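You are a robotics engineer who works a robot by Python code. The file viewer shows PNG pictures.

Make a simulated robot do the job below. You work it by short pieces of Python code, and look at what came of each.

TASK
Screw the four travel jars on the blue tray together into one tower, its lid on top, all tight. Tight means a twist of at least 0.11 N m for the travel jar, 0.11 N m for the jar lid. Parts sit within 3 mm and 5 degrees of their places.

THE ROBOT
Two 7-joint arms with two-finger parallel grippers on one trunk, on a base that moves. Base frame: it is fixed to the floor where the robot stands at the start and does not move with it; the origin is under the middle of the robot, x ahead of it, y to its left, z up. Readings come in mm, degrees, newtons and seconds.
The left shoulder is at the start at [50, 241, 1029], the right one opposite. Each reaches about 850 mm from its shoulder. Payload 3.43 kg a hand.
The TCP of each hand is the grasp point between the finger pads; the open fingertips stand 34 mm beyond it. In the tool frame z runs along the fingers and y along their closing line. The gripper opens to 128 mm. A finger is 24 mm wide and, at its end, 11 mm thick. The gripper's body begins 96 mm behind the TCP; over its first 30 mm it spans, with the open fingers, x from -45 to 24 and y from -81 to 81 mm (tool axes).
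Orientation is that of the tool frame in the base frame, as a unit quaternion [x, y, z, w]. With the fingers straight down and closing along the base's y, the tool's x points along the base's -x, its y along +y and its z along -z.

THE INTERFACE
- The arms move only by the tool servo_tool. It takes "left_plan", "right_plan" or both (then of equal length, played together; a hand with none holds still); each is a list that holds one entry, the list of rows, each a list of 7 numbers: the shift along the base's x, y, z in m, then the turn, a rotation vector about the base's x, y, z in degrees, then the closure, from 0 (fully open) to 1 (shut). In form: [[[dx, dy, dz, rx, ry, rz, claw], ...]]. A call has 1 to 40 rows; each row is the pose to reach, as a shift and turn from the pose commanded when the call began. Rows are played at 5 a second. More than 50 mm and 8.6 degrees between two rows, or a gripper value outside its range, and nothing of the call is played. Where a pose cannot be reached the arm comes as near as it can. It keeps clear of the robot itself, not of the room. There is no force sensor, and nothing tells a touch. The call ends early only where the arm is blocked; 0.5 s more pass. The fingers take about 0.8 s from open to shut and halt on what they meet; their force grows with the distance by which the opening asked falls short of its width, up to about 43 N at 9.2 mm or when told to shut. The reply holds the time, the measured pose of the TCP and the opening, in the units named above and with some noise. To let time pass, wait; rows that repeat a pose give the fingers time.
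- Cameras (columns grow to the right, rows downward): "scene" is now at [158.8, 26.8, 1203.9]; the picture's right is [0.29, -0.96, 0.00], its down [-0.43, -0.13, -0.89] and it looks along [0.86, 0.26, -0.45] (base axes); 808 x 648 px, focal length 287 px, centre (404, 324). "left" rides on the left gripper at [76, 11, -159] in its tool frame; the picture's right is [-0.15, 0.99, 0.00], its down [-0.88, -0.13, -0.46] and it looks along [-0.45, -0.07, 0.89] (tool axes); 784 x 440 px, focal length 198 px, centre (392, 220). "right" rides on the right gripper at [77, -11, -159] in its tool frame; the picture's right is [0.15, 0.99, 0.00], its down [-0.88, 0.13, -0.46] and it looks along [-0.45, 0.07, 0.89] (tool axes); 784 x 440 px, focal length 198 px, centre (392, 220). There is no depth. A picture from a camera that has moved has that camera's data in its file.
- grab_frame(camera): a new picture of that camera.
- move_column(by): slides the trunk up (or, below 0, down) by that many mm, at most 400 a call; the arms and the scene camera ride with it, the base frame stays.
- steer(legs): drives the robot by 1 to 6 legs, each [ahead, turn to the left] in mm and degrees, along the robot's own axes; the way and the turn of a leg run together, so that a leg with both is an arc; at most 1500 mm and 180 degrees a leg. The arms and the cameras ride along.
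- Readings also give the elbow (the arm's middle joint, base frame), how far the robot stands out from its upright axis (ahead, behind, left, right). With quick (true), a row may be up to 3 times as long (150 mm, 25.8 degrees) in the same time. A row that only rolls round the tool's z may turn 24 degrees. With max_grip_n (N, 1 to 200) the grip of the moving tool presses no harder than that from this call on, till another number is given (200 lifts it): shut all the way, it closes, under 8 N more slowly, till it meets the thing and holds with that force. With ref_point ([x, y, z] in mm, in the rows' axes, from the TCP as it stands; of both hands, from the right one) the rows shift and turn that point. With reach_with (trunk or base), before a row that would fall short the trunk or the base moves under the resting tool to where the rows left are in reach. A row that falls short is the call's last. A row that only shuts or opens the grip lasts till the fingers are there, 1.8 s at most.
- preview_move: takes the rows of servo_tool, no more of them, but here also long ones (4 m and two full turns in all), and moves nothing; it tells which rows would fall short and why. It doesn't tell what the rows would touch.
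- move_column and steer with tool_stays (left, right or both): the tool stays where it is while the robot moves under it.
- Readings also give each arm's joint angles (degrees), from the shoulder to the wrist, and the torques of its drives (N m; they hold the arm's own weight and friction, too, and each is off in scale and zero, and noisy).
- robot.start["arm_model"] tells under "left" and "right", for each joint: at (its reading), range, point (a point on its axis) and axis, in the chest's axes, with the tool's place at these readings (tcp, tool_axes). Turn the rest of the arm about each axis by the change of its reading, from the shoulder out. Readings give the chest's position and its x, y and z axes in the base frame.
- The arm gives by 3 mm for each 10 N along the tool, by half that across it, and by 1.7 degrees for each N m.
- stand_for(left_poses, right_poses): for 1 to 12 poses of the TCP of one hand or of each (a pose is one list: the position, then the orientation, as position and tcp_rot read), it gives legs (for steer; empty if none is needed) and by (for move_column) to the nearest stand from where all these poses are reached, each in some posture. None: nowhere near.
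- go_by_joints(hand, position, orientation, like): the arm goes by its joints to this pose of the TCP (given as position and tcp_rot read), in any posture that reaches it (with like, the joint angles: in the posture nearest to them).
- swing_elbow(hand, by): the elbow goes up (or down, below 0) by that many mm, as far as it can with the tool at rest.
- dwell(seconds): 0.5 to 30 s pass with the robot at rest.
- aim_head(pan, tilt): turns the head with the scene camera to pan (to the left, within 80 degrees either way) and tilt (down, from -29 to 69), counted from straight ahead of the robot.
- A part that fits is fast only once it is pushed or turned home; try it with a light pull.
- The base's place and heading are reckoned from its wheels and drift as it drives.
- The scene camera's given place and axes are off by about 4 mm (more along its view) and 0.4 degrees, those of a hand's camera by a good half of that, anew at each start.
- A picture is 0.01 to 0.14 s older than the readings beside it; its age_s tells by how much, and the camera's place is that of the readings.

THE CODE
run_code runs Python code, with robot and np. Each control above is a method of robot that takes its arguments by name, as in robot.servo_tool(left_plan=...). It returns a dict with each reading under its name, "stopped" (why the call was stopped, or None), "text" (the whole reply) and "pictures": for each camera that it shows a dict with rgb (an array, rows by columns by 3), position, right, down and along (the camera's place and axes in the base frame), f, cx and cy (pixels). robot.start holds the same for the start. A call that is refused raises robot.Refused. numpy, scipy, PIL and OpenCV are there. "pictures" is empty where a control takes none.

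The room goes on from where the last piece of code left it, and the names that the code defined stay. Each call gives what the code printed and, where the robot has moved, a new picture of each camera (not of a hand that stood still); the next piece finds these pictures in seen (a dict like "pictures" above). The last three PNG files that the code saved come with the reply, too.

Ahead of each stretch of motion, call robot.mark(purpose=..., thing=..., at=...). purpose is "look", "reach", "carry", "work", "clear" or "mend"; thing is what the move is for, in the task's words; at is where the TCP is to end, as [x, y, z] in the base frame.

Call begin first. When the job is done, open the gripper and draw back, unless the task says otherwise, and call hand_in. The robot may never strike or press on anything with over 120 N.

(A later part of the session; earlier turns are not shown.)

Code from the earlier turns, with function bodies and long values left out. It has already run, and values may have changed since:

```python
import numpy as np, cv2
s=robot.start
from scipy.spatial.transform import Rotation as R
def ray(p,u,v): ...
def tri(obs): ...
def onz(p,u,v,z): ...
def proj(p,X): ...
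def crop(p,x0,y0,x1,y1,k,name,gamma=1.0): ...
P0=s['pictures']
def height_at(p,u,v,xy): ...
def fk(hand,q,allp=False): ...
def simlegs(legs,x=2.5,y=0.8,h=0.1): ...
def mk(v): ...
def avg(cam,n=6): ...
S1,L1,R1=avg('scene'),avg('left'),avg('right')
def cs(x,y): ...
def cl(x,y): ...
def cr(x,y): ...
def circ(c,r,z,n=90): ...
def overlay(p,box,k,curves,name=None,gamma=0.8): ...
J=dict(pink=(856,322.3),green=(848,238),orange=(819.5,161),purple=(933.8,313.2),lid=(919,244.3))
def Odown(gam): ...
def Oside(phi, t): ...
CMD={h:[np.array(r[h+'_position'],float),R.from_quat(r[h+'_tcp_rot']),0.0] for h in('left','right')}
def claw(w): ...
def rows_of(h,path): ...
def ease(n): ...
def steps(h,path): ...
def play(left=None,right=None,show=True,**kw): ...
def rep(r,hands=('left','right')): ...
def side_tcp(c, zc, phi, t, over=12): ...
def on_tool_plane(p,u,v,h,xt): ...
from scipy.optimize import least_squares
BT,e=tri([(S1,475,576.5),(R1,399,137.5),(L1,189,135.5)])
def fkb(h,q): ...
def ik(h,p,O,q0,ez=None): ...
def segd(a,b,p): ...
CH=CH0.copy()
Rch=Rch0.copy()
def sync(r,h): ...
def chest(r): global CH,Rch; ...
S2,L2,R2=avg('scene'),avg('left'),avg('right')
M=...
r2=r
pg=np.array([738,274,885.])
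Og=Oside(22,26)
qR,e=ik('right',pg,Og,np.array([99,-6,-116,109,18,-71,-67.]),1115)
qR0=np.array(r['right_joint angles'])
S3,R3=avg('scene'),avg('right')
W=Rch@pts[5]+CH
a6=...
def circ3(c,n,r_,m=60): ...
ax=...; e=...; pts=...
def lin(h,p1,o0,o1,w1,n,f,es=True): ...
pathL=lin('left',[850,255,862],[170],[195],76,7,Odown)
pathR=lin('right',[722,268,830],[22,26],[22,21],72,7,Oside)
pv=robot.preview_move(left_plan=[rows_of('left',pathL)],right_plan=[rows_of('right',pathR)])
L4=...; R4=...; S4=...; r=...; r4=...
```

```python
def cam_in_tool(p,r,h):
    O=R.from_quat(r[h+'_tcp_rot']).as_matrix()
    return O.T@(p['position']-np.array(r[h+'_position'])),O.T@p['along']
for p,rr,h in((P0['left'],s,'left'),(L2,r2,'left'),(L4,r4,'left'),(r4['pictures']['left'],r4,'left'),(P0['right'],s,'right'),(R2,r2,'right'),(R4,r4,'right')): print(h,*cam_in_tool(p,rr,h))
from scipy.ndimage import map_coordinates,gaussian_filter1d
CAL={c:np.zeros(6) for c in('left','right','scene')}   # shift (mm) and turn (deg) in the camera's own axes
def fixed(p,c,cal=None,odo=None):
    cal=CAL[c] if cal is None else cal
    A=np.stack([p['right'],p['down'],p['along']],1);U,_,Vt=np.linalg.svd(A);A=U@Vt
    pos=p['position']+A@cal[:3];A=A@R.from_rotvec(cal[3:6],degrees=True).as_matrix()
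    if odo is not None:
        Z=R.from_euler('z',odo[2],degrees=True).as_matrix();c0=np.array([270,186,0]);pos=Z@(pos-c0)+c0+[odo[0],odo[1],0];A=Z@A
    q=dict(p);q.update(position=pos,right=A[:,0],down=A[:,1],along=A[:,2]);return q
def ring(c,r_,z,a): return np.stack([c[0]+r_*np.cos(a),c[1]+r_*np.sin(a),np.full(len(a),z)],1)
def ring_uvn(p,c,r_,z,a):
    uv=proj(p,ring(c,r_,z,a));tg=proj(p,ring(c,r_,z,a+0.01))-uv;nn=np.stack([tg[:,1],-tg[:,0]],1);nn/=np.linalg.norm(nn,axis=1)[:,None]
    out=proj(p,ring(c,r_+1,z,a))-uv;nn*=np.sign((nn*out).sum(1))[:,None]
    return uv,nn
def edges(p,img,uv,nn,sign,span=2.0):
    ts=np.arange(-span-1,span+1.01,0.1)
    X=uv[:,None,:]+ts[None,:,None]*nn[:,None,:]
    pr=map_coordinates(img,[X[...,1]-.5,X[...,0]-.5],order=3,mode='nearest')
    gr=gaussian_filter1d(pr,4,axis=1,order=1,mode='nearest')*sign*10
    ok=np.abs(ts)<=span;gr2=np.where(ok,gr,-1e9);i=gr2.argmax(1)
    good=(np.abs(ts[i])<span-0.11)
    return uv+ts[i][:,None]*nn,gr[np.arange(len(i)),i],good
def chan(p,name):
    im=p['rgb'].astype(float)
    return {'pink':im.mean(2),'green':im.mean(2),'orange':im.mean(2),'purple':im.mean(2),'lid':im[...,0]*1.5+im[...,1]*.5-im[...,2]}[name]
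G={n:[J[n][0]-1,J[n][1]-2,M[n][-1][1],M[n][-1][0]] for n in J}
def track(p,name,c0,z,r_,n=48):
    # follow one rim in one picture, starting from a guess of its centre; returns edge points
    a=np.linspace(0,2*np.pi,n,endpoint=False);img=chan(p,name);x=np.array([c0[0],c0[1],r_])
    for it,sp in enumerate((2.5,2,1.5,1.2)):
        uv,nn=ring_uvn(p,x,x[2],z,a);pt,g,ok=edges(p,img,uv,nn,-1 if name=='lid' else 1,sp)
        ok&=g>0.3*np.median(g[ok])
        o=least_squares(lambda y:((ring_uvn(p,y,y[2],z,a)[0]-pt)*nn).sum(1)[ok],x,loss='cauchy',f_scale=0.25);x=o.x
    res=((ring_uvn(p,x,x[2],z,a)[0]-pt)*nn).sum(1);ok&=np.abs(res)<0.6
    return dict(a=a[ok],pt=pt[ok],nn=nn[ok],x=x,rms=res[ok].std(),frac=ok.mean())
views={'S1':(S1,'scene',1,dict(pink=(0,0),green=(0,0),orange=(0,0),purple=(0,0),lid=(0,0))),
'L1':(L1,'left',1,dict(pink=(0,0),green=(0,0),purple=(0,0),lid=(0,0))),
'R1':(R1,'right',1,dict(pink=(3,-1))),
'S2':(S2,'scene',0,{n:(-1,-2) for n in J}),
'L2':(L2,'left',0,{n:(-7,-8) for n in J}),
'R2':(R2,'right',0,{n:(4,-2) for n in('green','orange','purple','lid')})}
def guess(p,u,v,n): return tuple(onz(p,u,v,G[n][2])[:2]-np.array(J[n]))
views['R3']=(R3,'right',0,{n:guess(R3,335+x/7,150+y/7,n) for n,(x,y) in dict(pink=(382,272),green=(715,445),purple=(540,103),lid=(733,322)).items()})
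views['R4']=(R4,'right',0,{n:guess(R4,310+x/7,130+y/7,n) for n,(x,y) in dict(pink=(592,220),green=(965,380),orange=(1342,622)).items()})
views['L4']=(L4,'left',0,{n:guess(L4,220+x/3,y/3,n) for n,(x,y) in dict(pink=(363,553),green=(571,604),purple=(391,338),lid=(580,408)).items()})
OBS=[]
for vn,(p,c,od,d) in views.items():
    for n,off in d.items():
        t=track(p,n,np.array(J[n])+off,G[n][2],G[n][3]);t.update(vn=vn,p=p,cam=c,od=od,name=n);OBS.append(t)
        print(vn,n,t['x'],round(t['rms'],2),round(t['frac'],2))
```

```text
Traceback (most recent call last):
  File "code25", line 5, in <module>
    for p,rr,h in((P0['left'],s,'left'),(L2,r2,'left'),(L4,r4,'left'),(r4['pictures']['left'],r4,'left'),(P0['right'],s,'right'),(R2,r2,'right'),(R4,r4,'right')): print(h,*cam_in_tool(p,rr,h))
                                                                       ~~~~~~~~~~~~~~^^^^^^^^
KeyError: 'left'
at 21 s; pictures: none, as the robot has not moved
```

```python
print(r4['pictures'].keys())
for p,rr,h in((P0['left'],s,'left'),(L2,r2,'left'),(L4,r4,'left'),(P0['right'],s,'right'),(R2,r2,'right'),(R4,r4,'right')): print(h,*cam_in_tool(p,rr,h))
from scipy.ndimage import map_coordinates,gaussian_filter1d
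CAL={c:np.zeros(6) for c in('left','right','scene')}   # shift (mm) and turn (deg) in the camera's own axes
def fixed(p,c,cal=None,odo=None):
    cal=CAL[c] if cal is None else cal
    A=np.stack([p['right'],p['down'],p['along']],1);U,_,Vt=np.linalg.svd(A);A=U@Vt
    pos=p['position']+A@cal[:3];A=A@R.from_rotvec(cal[3:6],degrees=True).as_matrix()
    if odo is not None:
        Z=R.from_euler('z',odo[2],degrees=True).as_matrix();c0=np.array([270,186,0]);pos=Z@(pos-c0)+c0+[odo[0],odo[1],0];A=Z@A
    q=dict(p);q.update(position=pos,right=A[:,0],down=A[:,1],along=A[:,2]);return q
def ring(c,r_,z,a): return np.stack([c[0]+r_*np.cos(a),c[1]+r_*np.sin(a),np.full(len(a),z)],1)
def ring_uvn(p,c,r_,z,a):
    uv=proj(p,ring(c,r_,z,a));tg=proj(p,ring(c,r_,z,a+0.01))-uv;nn=np.stack([tg[:,1],-tg[:,0]],1);nn/=np.linalg.norm(nn,axis=1)[:,None]
    out=proj(p,ring(c,r_+1,z,a))-uv;nn*=np.sign((nn*out).sum(1))[:,None]
    return uv,nn
def edges(p,img,uv,nn,sign,span=2.0):
    ts=np.arange(-span-1,span+1.01,0.1)
    X=uv[:,None,:]+ts[None,:,None]*nn[:,None,:]
    pr=map_coordinates(img,[X[...,1]-.5,X[...,0]-.5],order=3,mode='nearest')
    gr=gaussian_filter1d(pr,4,axis=1,order=1,mode='nearest')*sign*10
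    ok=np.abs(ts)<=span;gr2=np.where(ok,gr,-1e9);i=gr2.argmax(1)
    good=(np.abs(ts[i])<span-0.11)
    return uv+ts[i][:,None]*nn,gr[np.arange(len(i)),i],good
def chan(p,name):
    im=p['rgb'].astype(float)
    return im[...,0]*1.5+im[...,1]*.5-im[...,2] if name=='lid' else im.mean(2)
G={n:[J[n][0]-1,J[n][1]-2,M[n][-1][1],M[n][-1][0]] for n in J}
def track(p,name,c0,z,r_,n=48):
    a=np.linspace(0,2*np.pi,n,endpoint=False);img=chan(p,name);x=np.array([c0[0],c0[1],r_])
    for it,sp in enumerate((2.5,2,1.5,1.2)):
        uv,nn=ring_uvn(p,x,x[2],z,a);pt,g,ok=edges(p,img,uv,nn,-1 if name=='lid' else 1,sp)
        ok&=g>0.3*np.median(g[ok])
        o=least_squares(lambda y:((ring_uvn(p,y,y[2],z,a)[0]-pt)*nn).sum(1)[ok],x,loss='cauchy',f_scale=0.25);x=o.x
    res=((ring_uvn(p,x,x[2],z,a)[0]-pt)*nn).sum(1);ok&=np.abs(res)<0.6
    return dict(a=a[ok],pt=pt[ok],nn=nn[ok],x=x,rms=res[ok].std(),frac=ok.mean())
views={'S1':(S1,'scene',1,dict(pink=(0,0),green=(0,0),orange=(0,0),purple=(0,0),lid=(0,0))),
'L1':(L1,'left',1,dict(pink=(0,0),green=(0,0),purple=(0,0),lid=(0,0))),
'R1':(R1,'right',1,dict(pink=(3,-1))),
'S2':(S2,'scene',0,{n:(-1,-2) for n in J}),
'L2':(L2,'left',0,{n:(-7,-8) for n in J}),
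'R2':(R2,'right',0,{n:(4,-2) for n in('green','orange','purple','lid')})}
def guess(p,u,v,n): return tuple(onz(p,u,v,G[n][2])[:2]-np.array(J[n]))
views['R3']=(R3,'right',0,{n:guess(R3,335+x/7,150+y/7,n) for n,(x,y) in dict(pink=(382,272),green=(715,445),purple=(540,103),lid=(733,322)).items()})
views['R4']=(R4,'right',0,{n:guess(R4,310+x/7,130+y/7,n) for n,(x,y) in dict(pink=(592,220),green=(965,380),orange=(1342,622)).items()})
views['L4']=(L4,'left',0,{n:guess(L4,220+x/3,y/3,n) for n,(x,y) in dict(pink=(363,553),green=(571,604),purple=(391,338),lid=(580,408)).items()})
OBS=[]
for vn,(p,c,od,d) in views.items():
    for n,off in d.items():
        t=track(p,n,np.array(J[n])+off,G[n][2],G[n][3]);t.update(vn=vn,p=p,cam=c,od=od,name=n);OBS.append(t)
        print(vn,n,t['x'],round(t['rms'],2),round(t['frac'],2))
```

```text
dict_keys([])
left [  75.46   10.25 -159.75] [-0.45 -0.07  0.89]
left [  76.3    11.91 -160.28] [-0.45 -0.07  0.89]
left [  75.93   11.76 -158.49] [-0.45 -0.07  0.89]
right [  75.3  -11.5 -158.9] [-0.45  0.07  0.89]
right [  76.    -12.1  -158.29] [-0.45  0.07  0.89]
right [  76.48  -10.99 -157.84] [-0.45  0.07  0.89]
S1 pink [853.54 322.78  22.89] 0.13 0.98
S1 green [846.2  237.8   19.38] 0.16 0.94
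S1 orange [818.2  161.37  15.89] 0.13 0.98
S1 purple [933.05 313.78  11.62] 0.14 0.98
S1 lid [919.26 244.59  18.64] 0.13 0.96
L1 pink [857.48 320.85  22.09] 0.11 1.0
L1 green [849.73 236.34  18.59] 0.21 1.0
L1 purple [935.35 311.88  11.01] 0.1 1.0
L1 lid [920.33 243.27  18.7 ] 0.11 1.0
R1 pink [859.53 322.09  22.66] 0.15 0.96
S2 pink [853.86 320.44  22.77] 0.14 1.0
S2 green [846.26 235.11  19.58] 0.21 0.92
S2 orange [817.84 158.53  16.06] 0.23 0.98
S2 purple [933.35 311.29  11.68] 0.12 0.92
S2 lid [919.26 242.21  18.67] 0.16 0.94
L2 pink [846.83 315.6   22.23] 0.13 1.0
L2 green [838.81 230.91  18.62] 0.11 1.0
L2 orange [810.7  155.18  15.13] 0.17 1.0
L2 purple [925.24 306.63  11.58] 0.08 1.0
L2 lid [909.16 238.04  18.45] 0.13 1.0
R2 green [852.11 235.68  19.48] 0.14 1.0
R2 orange [823.94 159.28  15.71] 0.16 1.0
R2 purple [939.18 311.14  11.53] 0.17 1.0
R2 lid [924.23 242.75  18.5 ] 0.13 1.0
R3 pink [852.08 319.8   22.98] 0.1 1.0
R3 green [844.09 234.68  19.65] 0.17 0.85
R3 purple [930.25 310.39  12.29] 0.12 1.0
R3 lid [915.99 241.71  18.43] 0.16 1.0
R4 pink [858.11 322.42  23.43] 0.17 0.88
R4 green [850.49 236.2   19.98] 0.15 1.0
R4 orange [822.42 158.98  16.43] 0.11 1.0
L4 pink [848.01 315.4   22.9 ] 0.15 0.67
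L4 green [839.67 230.23  19.18] 0.09 0.94
L4 purple [926.74 306.26  12.29] 0.12 1.0
L4 lid [910.65 236.88  18.37] 0.26 0.9
at 21 s; pictures: none, as the robot has not moved
```

```python
NAMES=list(J);CAMS=['left','right','scene']
def BA(OBS,extra=None,verbose=True):
    global CAL,G,ODO
    vns=sorted({t['vn'] for t in OBS});names=sorted({t['name'] for t in OBS})
    def unpack(x):
        g={n:x[4*i:4*i+4] for i,n in enumerate(names)};k=4*len(names)
        cal={c:x[k+6*i:k+6*i+6] for i,c in enumerate(CAMS)};k+=18
        odo=x[k:k+3];k+=3;bias=dict(zip(CAMS,x[k:k+3]));k+=3
        vw={v:x[k+6*i:k+6*i+6] for i,v in enumerate(vns)}
        return g,cal,odo,bias,vw
    def f(x):
        g,cal,odo,bias,vw=unpack(x);out=[];cache={}
        for t in OBS:
            if t['vn'] not in cache: cache[t['vn']]=fixed(t['p'],t['cam'],cal[t['cam']]+vw[t['vn']],odo if t['od'] else None)
            q=g[t['name']];uv=proj(cache[t['vn']],ring(q,q[3],q[2],t['a']))
            # nearest point on the ring: measure along the ring's own normal
            uv2,nn=ring_uvn(cache[t['vn']],q,q[3],q[2],t['a'])
            out.append((((uv-t['pt'])*nn).sum(1)+bias[t['cam']]*(t['name']!='lid'))/0.45)
        for c in CAMS: out.append(cal[c]/(np.array([4,4,8,.5,.5,.5]) if c=='scene' else np.array([2.5,2.5,4,.3,.3,.3])))
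        out.append(odo/np.array([3,3,.3]));out.append(np.array(list(bias.values()))/0.3)
        for v in vns: out.append(vw[v]/np.array([.4,.4,.4,.05,.05,.05]))
        if extra: out.append(extra(cal,g))
        return np.concatenate(out)
    x0=np.r_[np.concatenate([G[n] for n in names]),np.concatenate([CAL[c] for c in CAMS]),np.zeros(6+6*len(vns))]
    o=least_squares(f,x0)
    g,cal,odo,bias,vw=unpack(o.x);sd=unpack(np.sqrt(np.diag(np.linalg.inv(o.jac.T@o.jac))))
    for n in names: G[n]=g[n].copy()
    for c in CAMS: CAL[c]=cal[c].copy()
    ODO=odo
    if verbose:
        print('cost',o.cost,len(o.fun))
        for n in names: print(n,g[n],sd[0][n])
        for c in CAMS: print(c,cal[c],sd[1][c])
        print(odo,bias)
        for v in vns: print(v,vw[v])
BA(OBS)
```

```text
cost 132.7461698717991 1699
green [843.21 234.76 803.59  19.62] [0.52 0.36 0.92 0.12]
lid [912.57 241.46 776.25  18.02] [0.59 0.42 0.93 0.07]
orange [815.36 160.33 803.8   16.13] [0.63 0.41 0.92 0.11]
pink [851.39 318.07 803.36  23.07] [0.49 0.41 0.97 0.13]
purple [928.46 308.94 803.21  12.47] [0.6  0.48 0.98 0.1 ]
left [-3.1  -1.45 -2.84 -0.1  -0.16  0.1 ] [0.88 1.02 1.19 0.12 0.13 0.15]
right [ 2.23 -2.06 -0.47  0.16 -0.07  0.11] [0.8  0.79 1.28 0.1  0.1  0.16]
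scene [ 2.01 -4.68  9.71 -0.42 -0.13  0.33] [1.52 1.69 1.67 0.14 0.16 0.16]
[-0.36 -0.26 -0.06] {'left': np.float64(-0.6114942810865068), 'right': np.float64(-0.22906601288399037), 'scene': np.float64(-0.3504360099295106)}
L1 [ 0.08 -0.12 -0.1   0.01  0.01  0.01]
L2 [-0.24 -0.13  0.29  0.01 -0.03  0.01]
L4 [ 0.08  0.21 -0.21 -0.02  0.02 -0.02]
R1 [-0.14  0.12  0.04 -0.02 -0.02  0.01]
R2 [ 0.03 -0.13  0.06  0.03  0.   -0.02]
R3 [ 0.08 -0.84  0.13  0.06  0.01 -0.02]
R4 [ 0.09  0.8  -0.23 -0.06  0.01  0.03]
S1 [-0.01 -0.03 -0.02 -0.   -0.01  0.  ]
S2 [ 0.03 -0.02  0.05  0.    0.01  0.  ]
at 21 s; pictures: none, as the robot has not moved
```

```python
def seg(a,b,n=25): return np.array(a)+np.outer(np.linspace(0,1,n),np.array(b)-np.array(a))
def finger_curves(p,O,w):
    out=[]
    for sg in(1,-1):
        y0,y1=sg*w/2,sg*(w/2+11)
        for a,b in (((12,y0,34),(-12,y0,34)),((12,y1,34),(-12,y1,34)),((12,y0,34),(12,y1,34)),((-12,y0,34),(-12,y1,34)),((12,y0,34),(12,y0,-60)),((-12,y0,34),(-12,y0,-60))):
            out.append(p+O.apply(seg(a,b,12 if a[2]==b[2] else 40)))
    return out
def pose(r,h): return np.array(r[h+'_position'],float),R.from_quat(r[h+'_tcp_rot']),r[h+'_grip_width']
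cur=finger_curves(*pose(r4,'left'))+finger_curves(*pose(r4,'right'))
overlay(fixed(L4,'left'),(310,165,480,275),8,cur,'a.png',0.6)
overlay(fixed(R4,'right'),(320,110,510,260),7,cur,'b.png',0.6)
overlay(fixed(S4,'scene'),(320,360,440,510),8,cur,'c.png',0.6)
```

```text
at 21 s; pictures: a.png, b.png, c.png
```

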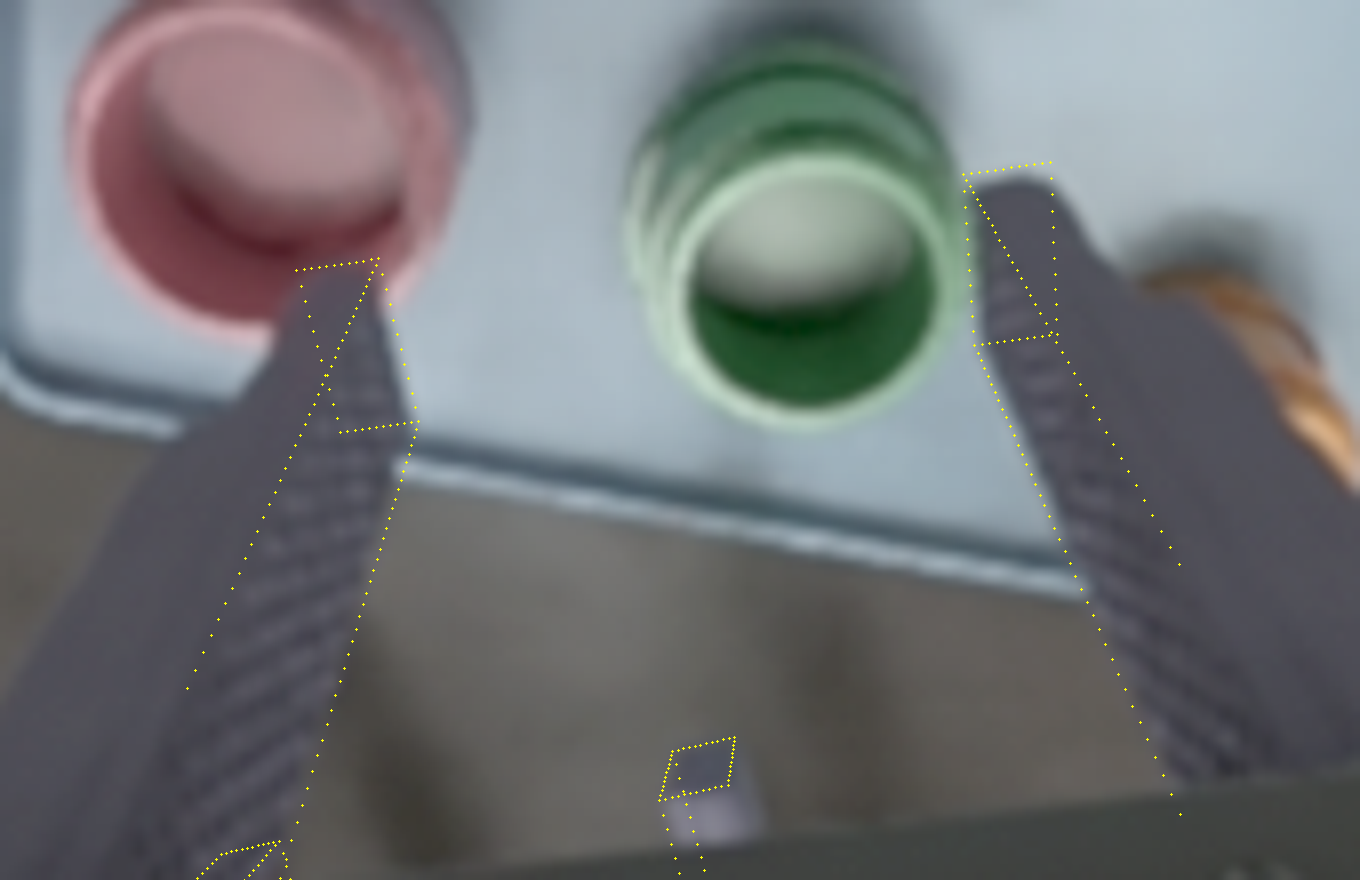

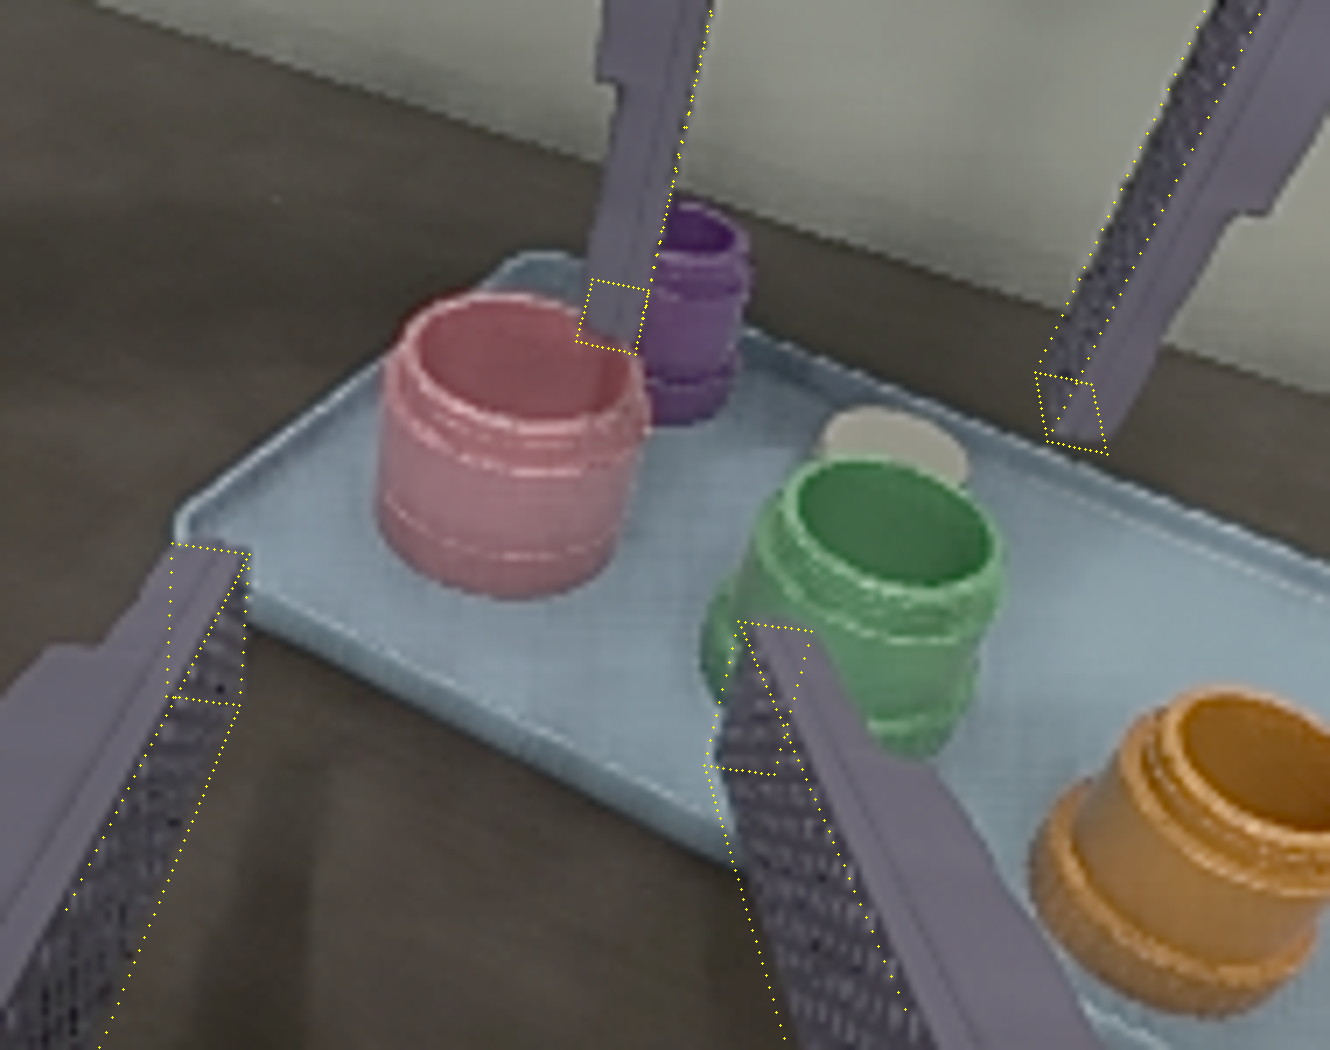

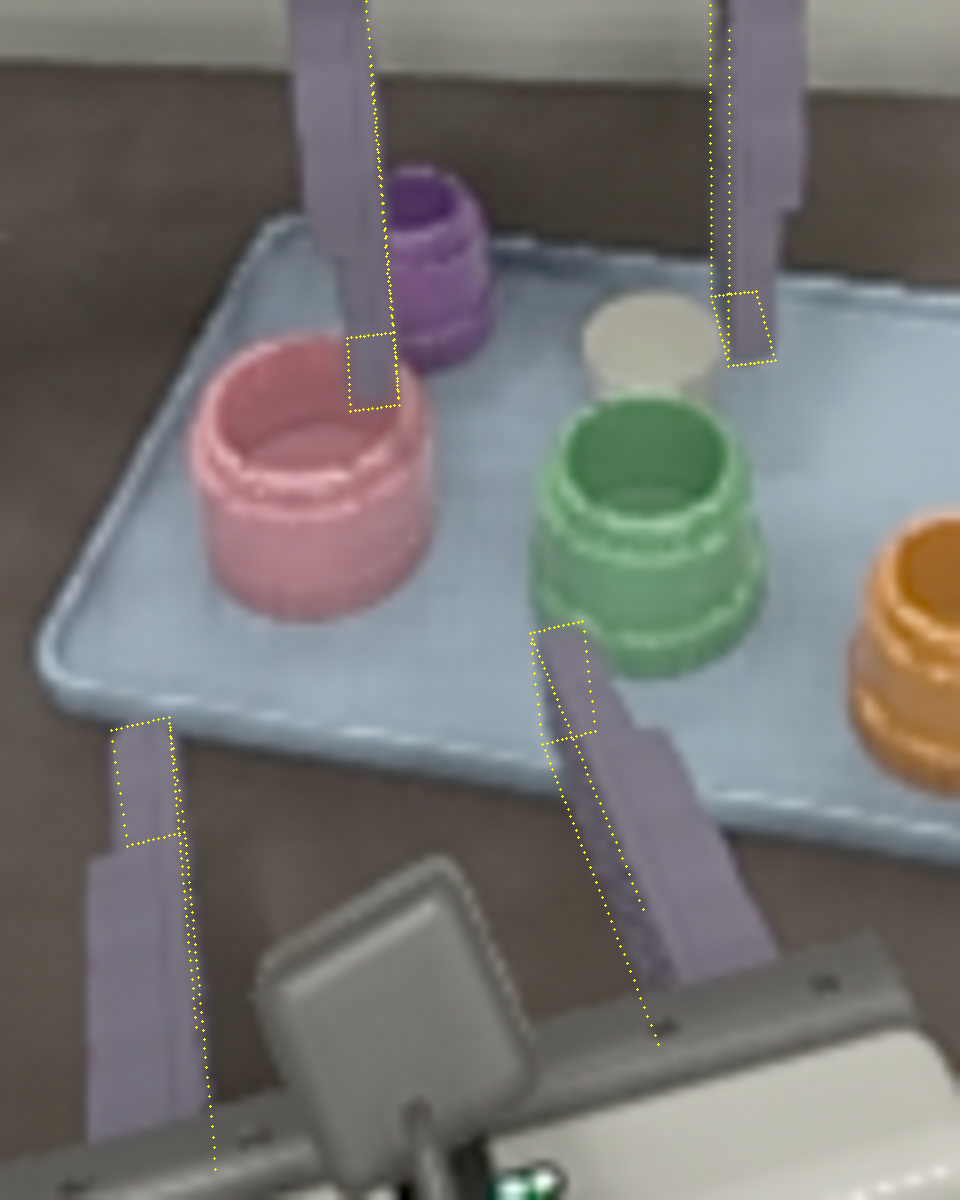

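```python
ZF=760.5
M=dict(pink=[(29,ZF),(29,ZF+34),(25.5,803.5)],green=[(29.5,ZF),(29.5,ZF+10),(25,ZF+34),(22,803.5)],orange=[(26,ZF),(26,ZF+10),(21.5,ZF+34),(18.5,803.5)],purple=[(22.5,ZF),(22.5,ZF+10),(18,ZF+34),(15,803.5)],lid=[(18.5,ZF),(18,776.2)])
def halfc(p,c,r_,z,n=40):
    a0=np.arctan2(p['position'][1]-c[1],p['position'][0]-c[0]);return ring(c,r_,z,a0+np.linspace(-1.7,1.7,n))
def model(p): return [halfc(p,G[n],r_,z) for n in M for r_,z in M[n]]
p=fixed(R4,'right');overlay(p,(365,135,525,265),9,model(p),'a.png',0.7)
p=fixed(R3,'right');overlay(p,(360,152,490,285),9,model(p),'b.png',0.7)
p=fixed(S2,'scene');overlay(p,(320,372,480,472),9,model(p),'c.png',0.7)
# tray rim
FL,FR3,FS=fixed(L4,'left'),fixed(R3,'right'),fixed(S2,'scene')
for z in (766,768,770):
    print(z,'left rim',onz(FL,220+268/3,300/3,z),onz(FL,220+266/3,600/3,z),'|',onz(FR3,335+120/7,150+365/7,z),onz(FR3,335+330/7,150+150/7,z))
    print(z,'near rim',onz(FL,220+500/3,680/3,z),'|',onz(FR3,335+300/7,150+582/7,z),onz(FR3,335+700/7,150+812/7,z))
```

```text
766 left rim [936.63 361.05 766.  ] [816.13 371.15 766.  ] | [821.42 370.36 766.  ] [921.32 364.36 766.  ]
766 near rim [786.11 259.67 766.  ] | [788.43 303.05 766.  ] [780.66 205.22 766.  ]
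768 left rim [936.57 360.33 768.  ] [817.01 370.35 768.  ] | [819.97 369.37 768.  ] [919.09 363.41 768.  ]
768 near rim [787.22 259.74 768.  ] | [787.23 302.57 768.  ] [779.52 205.5  768.  ]
770 left rim [936.51 359.61 770.  ] [817.89 369.55 770.  ] | [818.51 368.37 770.  ] [916.87 362.46 770.  ]
770 near rim [788.33 259.81 770.  ] | [786.03 302.1  770.  ] [778.38 205.78 770.  ]
at 21 s; pictures: a.png, b.png, c.png
```

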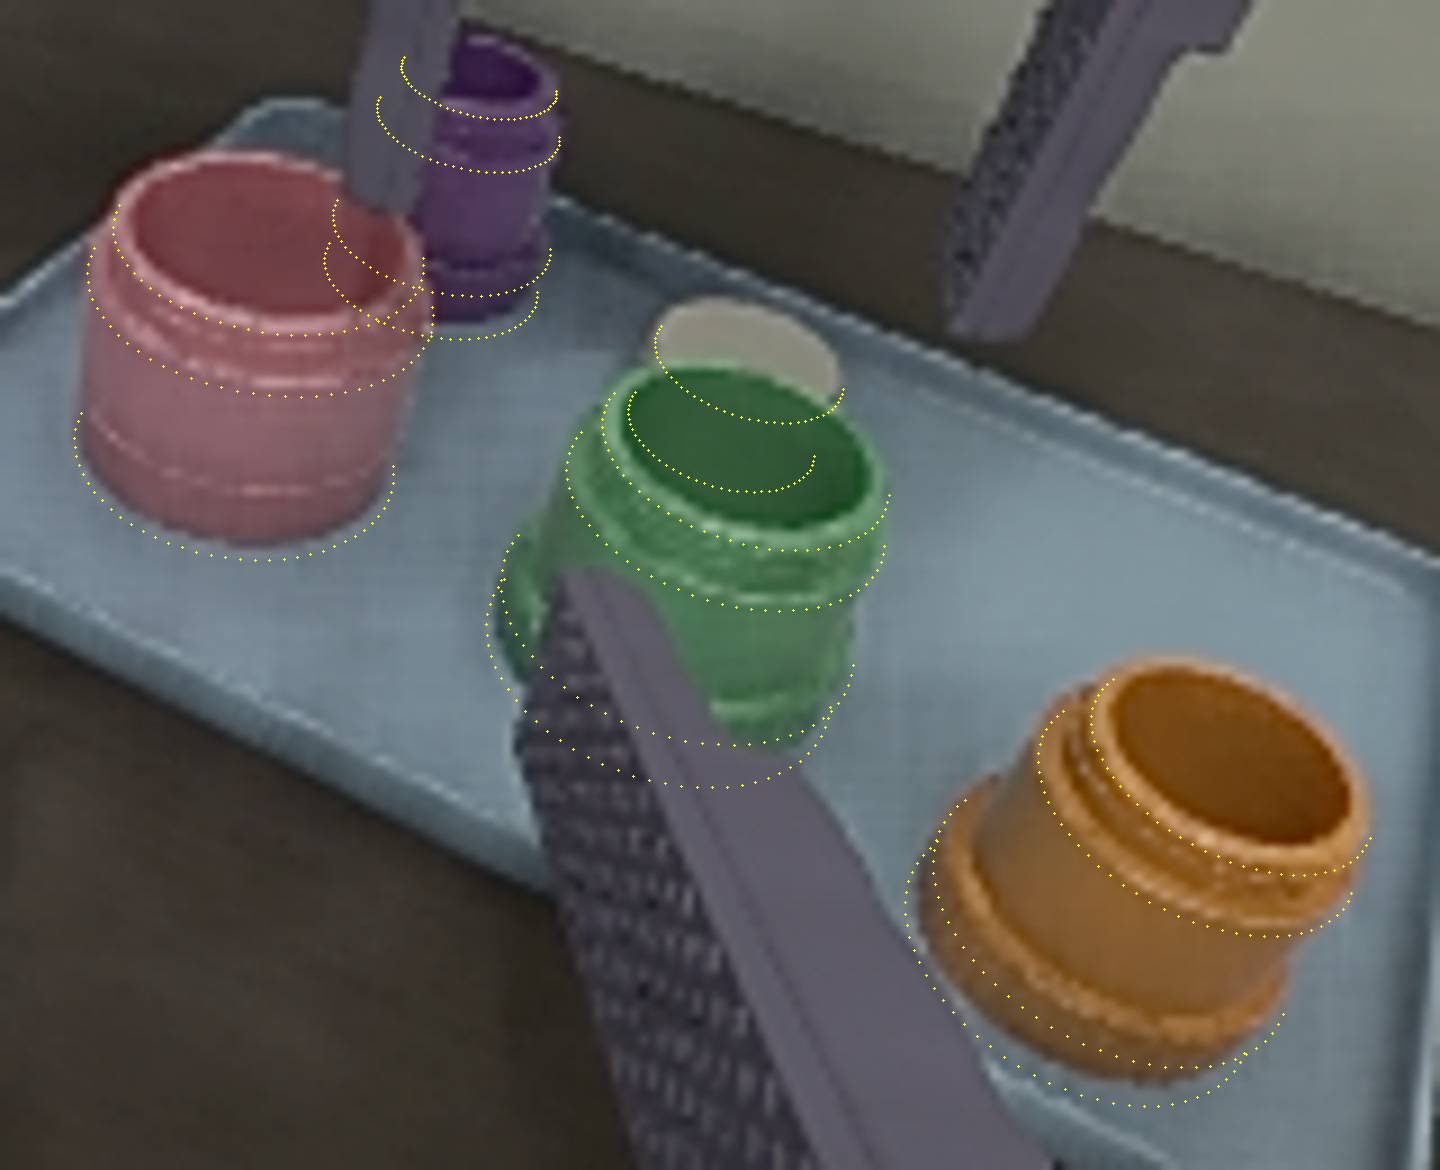

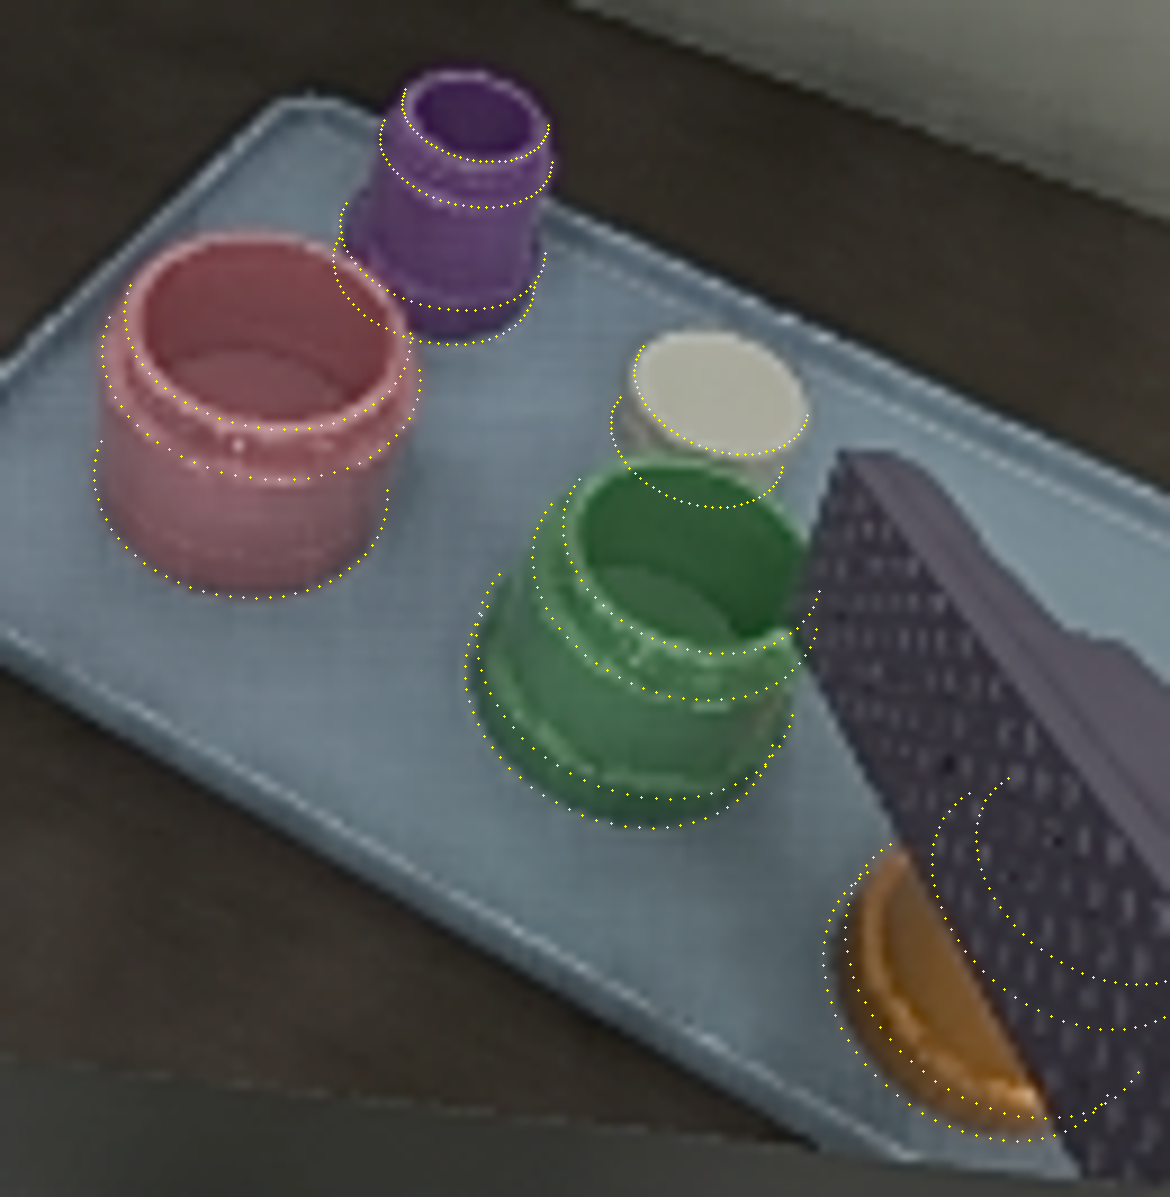

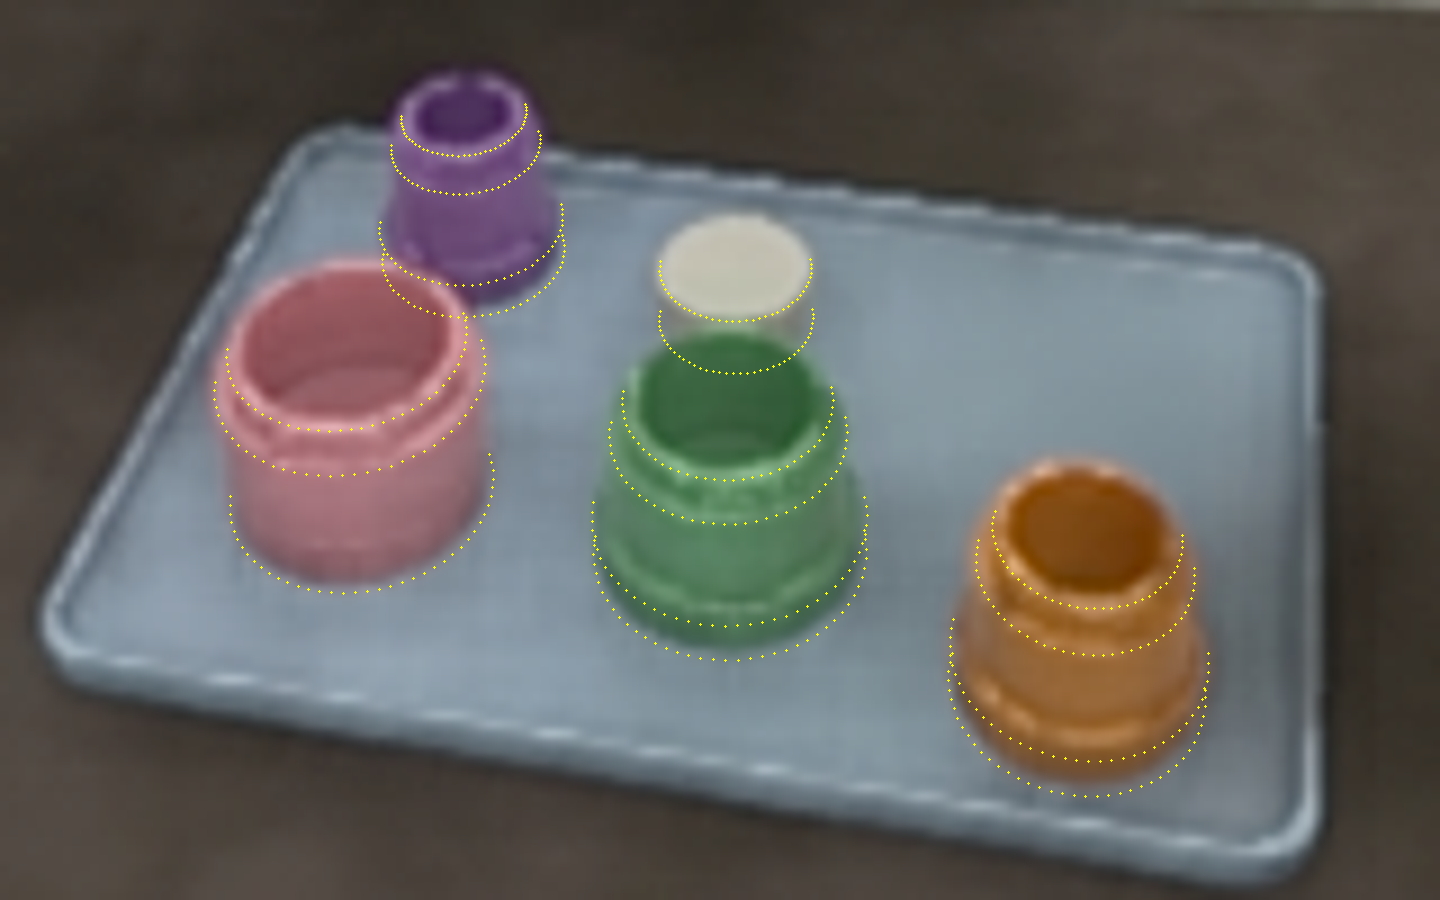

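```python
ZF=763.5
def smooth(u): u=np.clip(u,0,1);return u*u*(3-2*u)
gx=np.array(G['green'][:2]);p0=CMD['left'][0].copy();n=15;path=[]
zg=777.5+34
for i,k in enumerate(ease(n)):
    uu=(i+1)/n
    xy=p0[:2]+(gx-p0[:2])*smooth(uu/0.5)
    z=p0[2]+(zg-p0[2])*smooth((uu-0.15)/0.85)
    path.append((np.r_[xy,z],Odown(195+(290-195)*k),claw(76-11*smooth(uu/0.5))))
print(steps('left',path));print([tuple(np.round(p[0]).astype(int).tolist()) for p in path])
pv=robot.preview_move(left_plan=[rows_of('left',path)]);print(pv['text'])
if 'every row' in pv['text']:
    robot.mark(purpose="reach",thing="green travel jar",at=[float(gx[0]),float(gx[1]),zg])
    r=play(path);r5=r
    L5,R5=avg('left'),avg('right')
    p=fixed(L5,'left')
    t=track(p,'green',G['green'],G['green'][2],G['green'][3]);print('left cam sees green at',t['x'],t['frac'])
    overlay(p,(300,130,490,280),7,[circ(G['green'],G['green'][3],G['green'][2])]+finger_curves(*pose(r,'left')),'a.png',0.7)
    overlay(fixed(R5,'right'),(365,110,525,265),7,finger_curves(*pose(r,'left')),'b.png',0.7)
```

```text
(np.float64(5.9), np.float64(7.6))
[(850, 254, 862), (849, 251, 862), (848, 248, 861), (846, 244, 859), (845, 240, 856), (844, 237, 851), (843, 235, 846), (843, 235, 840), (843, 235, 835), (843, 235, 829), (843, 235, 823), (843, 235, 819), (843, 235, 815), (843, 235, 812), (843, 235, 812)]
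every row is in reach
t 24.0 left [843.9 234.4 813. ] err [ 0.69 -0.36  1.5 ] rot err [ 0.16  0.03 -0.05] w 64.9
    q [114.9, 18.7, -129.7, 74.1, -56.8, 69.8, 161.6] tau [13.38, -0.34, 6.63, -1.12, 0.17, -0.1, 0.08] elbow [652.9, 447.4, 1141.2]
t 24.0 right [720.9 268.8 830.1] err [-1.1  0.8  0.1] rot err [0.04 0.01 0.13] w 71.8
    q [98.9, -6.4, -118.3, 114.9, 12.9, -77.7, -62.0] tau [14.78, 1.51, 6.12, -0.79, -1.19, -0.35, -0.02] elbow [585.4, -66.3, 1065.1]
left cam sees green at [842.87 235.3   18.79] 0.8125
at 24 s; pictures: scene, left, a.png, b.png
```

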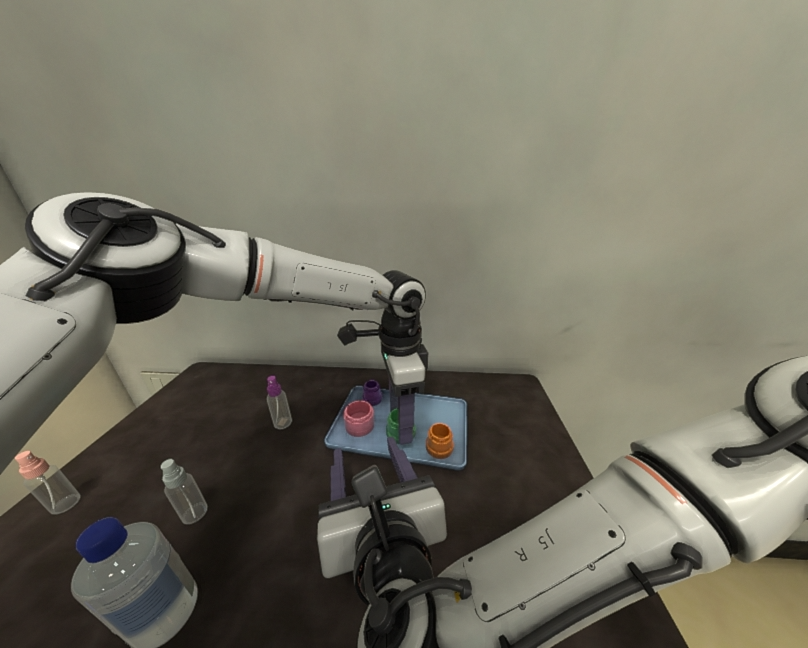

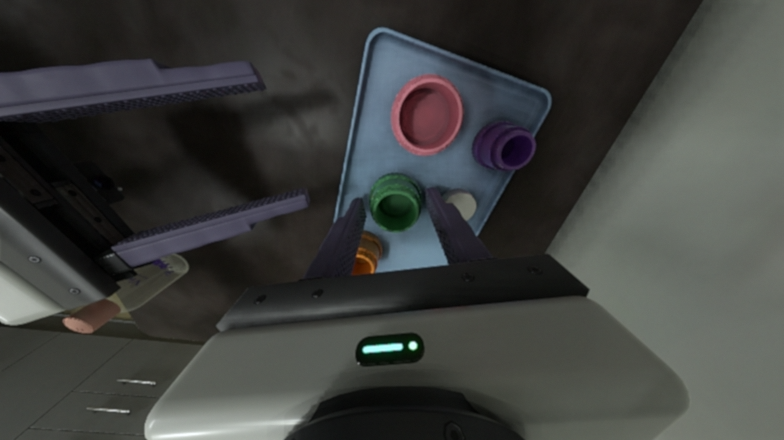

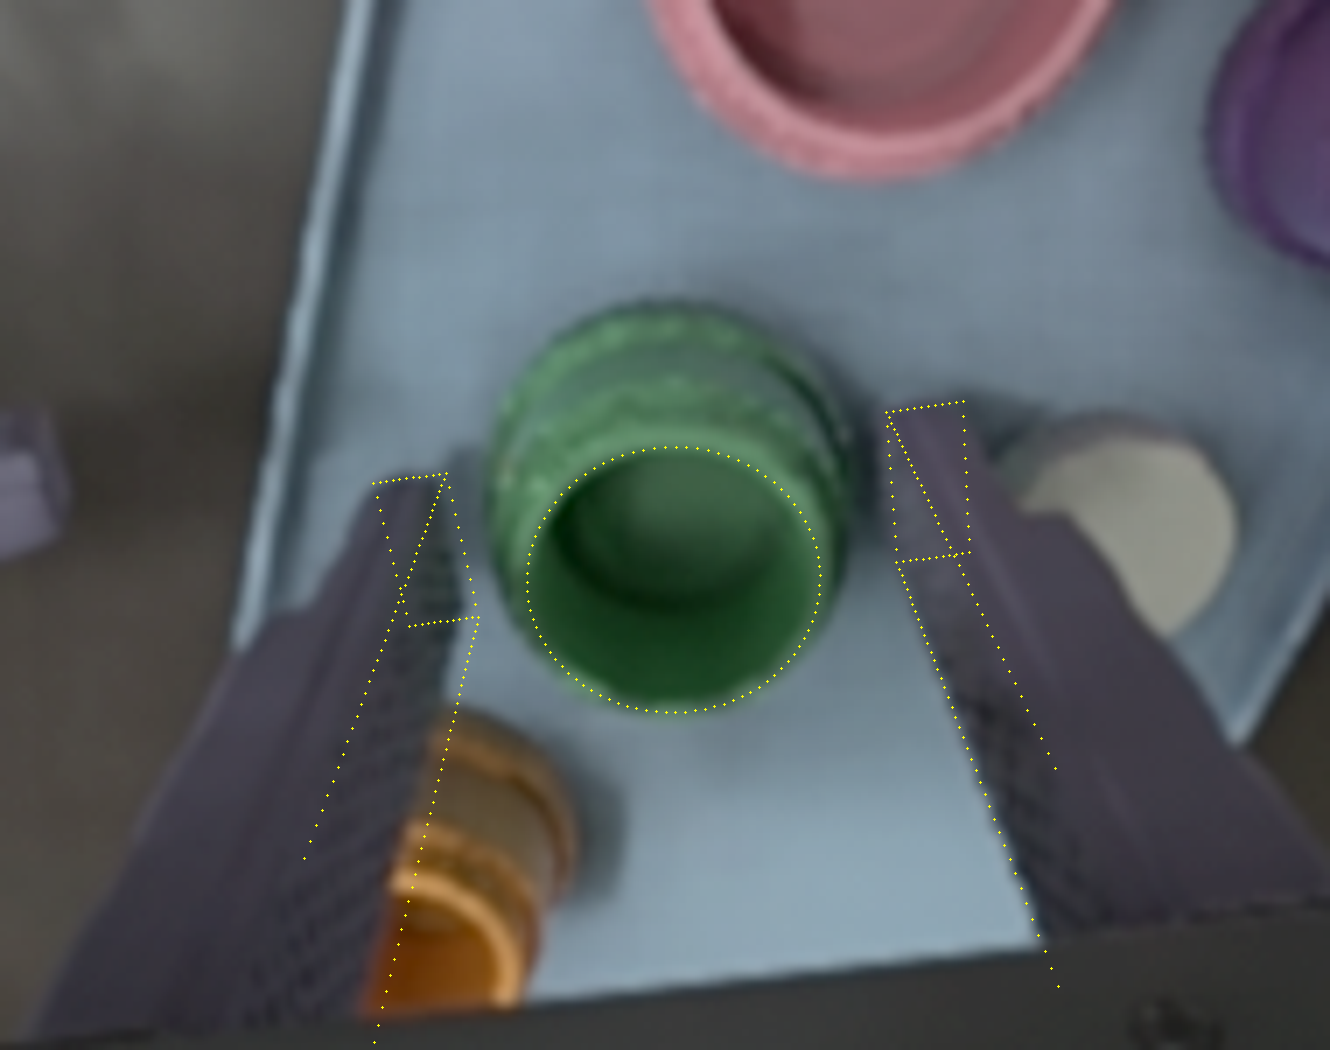

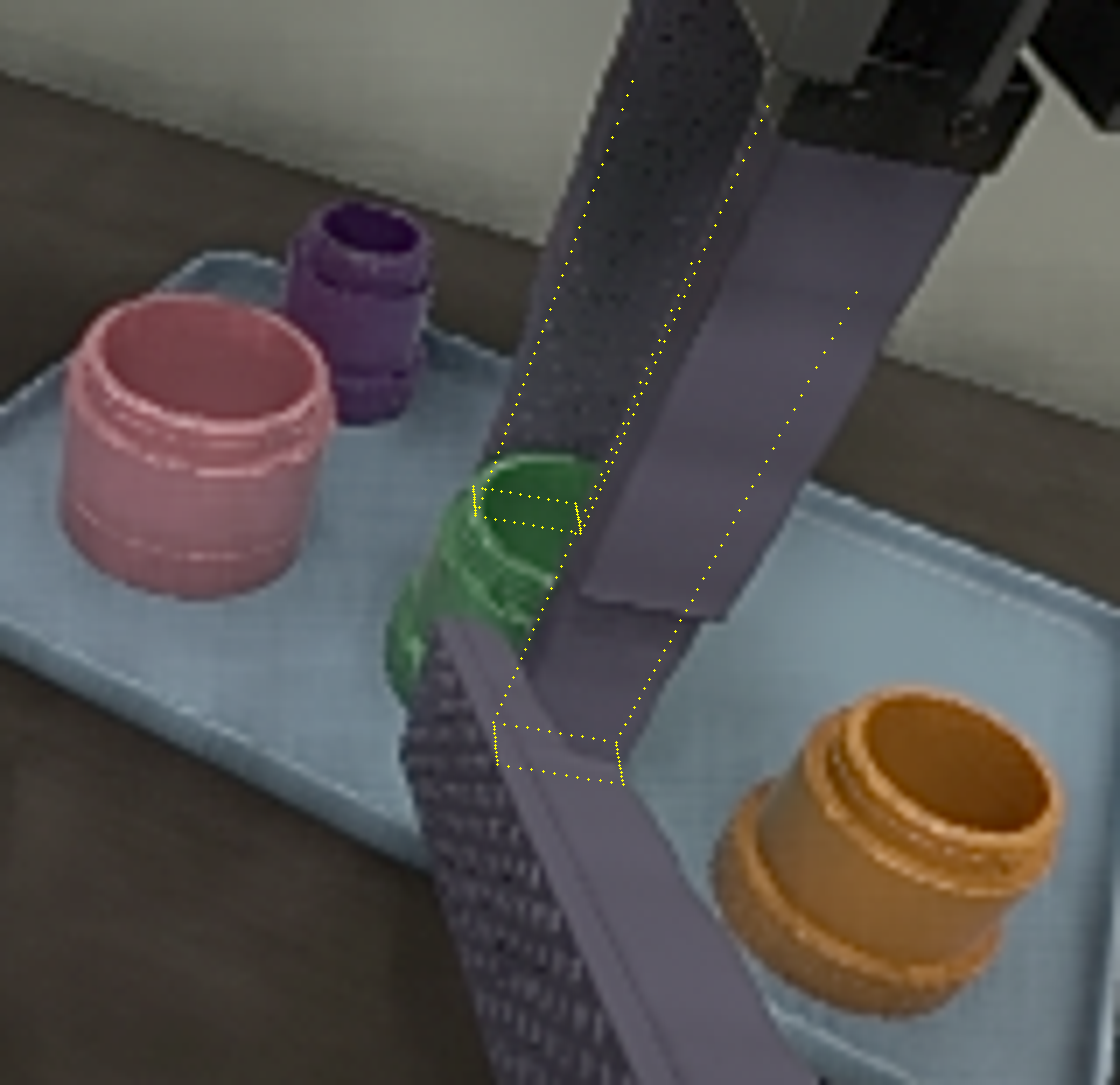

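```python
def addview(vn,p,c,names):
    pf=fixed(p,c)
    for n in names:
        t=track(pf,n,G[n],G[n][2],G[n][3]);t.update(vn=vn,p=p,cam=c,od=0,name=n);OBS.append(t);print(vn,n,t['x'],round(t['rms'],2),round(t['frac'],2))
addview('L5',L5,'left',['pink','green','purple']);addview('R5',R5,'right',['pink','orange','purple'])
BA(OBS)
def Amat(p):
    A=np.stack([p['right'],p['down'],p['along']],1);U,_,Vt=np.linalg.svd(A);return U@Vt
PAIRS={'left':[(P0['left'],s),(L2,r2),(L4,r4),(L5,r5)],'right':[(P0['right'],s),(R2,r2),(R4,r4),(R5,r5)]}
MOUNT={}
def mount():
  for h,prs in PAIRS.items():
    Rs=R.from_matrix([R.from_quat(rr[h+'_tcp_rot']).as_matrix().T@Amat(p) for p,rr in prs]).mean()
    ts=np.array([(Amat(p)@Rs.as_matrix().T).T@(p['position']-np.array(rr[h+'_position'])) for p,rr in prs])
    MOUNT[h]=(ts.mean(0),Rs);print(h,ts.mean(0),ts.std(0),Rs.as_matrix().T.round(4).tolist())
mount()
def tcp_cam(p,h):
    t,Rs=MOUNT[h];O=Amat(p)@Rs.as_matrix().T;return p['position']-O@t,R.from_matrix(O)
print(tcp_cam(L5,'left')[0],CMD['left'][0],tcp_cam(L4,'left')[0],tcp_cam(L2,'left')[0],tcp_cam(R4,'right')[0],tcp_cam(R5,'right')[0])
```

```text
L5 pink [850.75 317.7   22.35] 0.11 1.0
L5 green [842.87 235.3   18.79] 0.16 0.81
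L5 purple [927.08 308.84  11.97] 0.08 1.0
R5 pink [853.38 319.19  22.81] 0.14 0.94
R5 orange [817.24 160.7   15.88] 0.14 1.0
R5 purple [931.75 310.28  11.95] 0.17 1.0
cost 156.7502631779419 1987
green [843.33 234.56 804.39  19.66] [0.33 0.26 0.76 0.09]
lid [912.94 241.26 776.87  18.08] [0.38 0.32 0.76 0.06]
orange [815.34 159.97 804.73  16.17] [0.45 0.32 0.77 0.09]
pink [851.51 318.11 804.07  23.13] [0.35 0.32 0.79 0.09]
purple [928.87 309.01 803.92  12.56] [0.41 0.38 0.78 0.07]
left [-2.73 -0.3  -4.94 -0.   -0.2   0.13] [0.58 0.67 0.97 0.1  0.11 0.14]
right [ 2.68 -2.59 -2.01  0.05 -0.13  0.1 ] [0.7  0.72 1.06 0.08 0.09 0.14]
scene [ 1.96 -5.85  8.02 -0.42 -0.11  0.3 ] [1.47 1.56 1.51 0.13 0.15 0.14]
[-0.32 -0.68 -0.03] {'left': np.float64(-0.6067315436647837), 'right': np.float64(-0.23903055040869872), 'scene': np.float64(-0.3549967735394451)}
L1 [ 0.11 -0.1  -0.13  0.    0.02  0.01]
L2 [-0.29 -0.08  0.44 -0.   -0.04  0.  ]
L4 [ 0.02 -0.07  0.3  -0.    0.02 -0.03]
L5 [ 0.1   0.25 -0.66  0.   -0.01  0.03]
R1 [-0.15  0.1   0.05 -0.02 -0.03  0.01]
R2 [-0.09 -0.18  0.04  0.03 -0.01 -0.03]
R3 [ 0.09 -1.13  0.02  0.09  0.02 -0.03]
R4 [ 0.08  0.53 -0.15 -0.04  0.01  0.03]
R5 [ 0.14  0.61  0.02 -0.07  0.    0.02]
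S1 [ 0.   -0.04 -0.03 -0.   -0.01  0.  ]
S2 [ 0.02 -0.02  0.05 -0.    0.01 -0.  ]
left [  76.16   11.14 -158.73] [0.43 0.76 1.49] [[-0.1455, 0.9894, 0.0005], [-0.8805, -0.1293, -0.456], [-0.4511, -0.0668, 0.89]]
right [  76.    -11.34 -158.27] [0.62 0.43 0.48] [[0.1463, 0.9892, -0.0018], [-0.8808, 0.1294, -0.4555], [-0.4503, 0.0682, 0.8903]]
[843.1  234.83 810.71] [843.21 234.76 811.5 ] [850.36 255.4  861.71] [ 849.9   262.03 1020.94] [721.54 268.74 830.35] [721.65 268.66 830.55]
at 24 s; pictures: none, as the robot has not moved
```

```python
def hold(h,c=None): return (CMD[h][0].copy(),CMD[h][1],CMD[h][2] if c is None else c)
robot.mark(purpose="reach",thing="green travel jar",at=CMD['left'][0].tolist())
r=play([hold('left',1.0)],max_grip_n=14)
L6=avg('left');PAIRS['left'].append((L6,r))
p=fixed(L6,'left');t=track(p,'green',G['green'],G['green'][2],G['green'][3]);print('green at',t['x'],t['frac'],'tcp',tcp_cam(L6,'left')[0])
overlay(p,(330,150,460,260),8,[circ(G['green'],G['green'][3],G['green'][2])],'a.png',0.7)
```

```text
t 25.5 left [843.9 234.2 813.1] err [ 0.69 -0.56  1.6 ] rot err [0.23 0.12 0.2 ] w 50.0
    q [114.9, 18.7, -129.7, 74.1, -56.8, 69.8, 161.7] tau [13.0, -0.42, 6.68, -1.36, 0.1, -0.06, 0.0] elbow [652.9, 447.4, 1141.2]
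t 25.5 right [720.9 268.7 830.1] err [-1.1  0.7  0.1] rot err [0.04 0.01 0.13] w 71.8
    q [98.9, -6.4, -118.3, 114.9, 12.9, -77.6, -62.0] tau [14.54, 1.41, 6.04, -0.75, -1.19, -0.37, -0.03] elbow [585.4, -66.3, 1065.1]
green at [842.95 234.82  18.96] 0.6875 tcp [843.08 234.72 810.83]
at 26 s; pictures: scene, left, a.png
```

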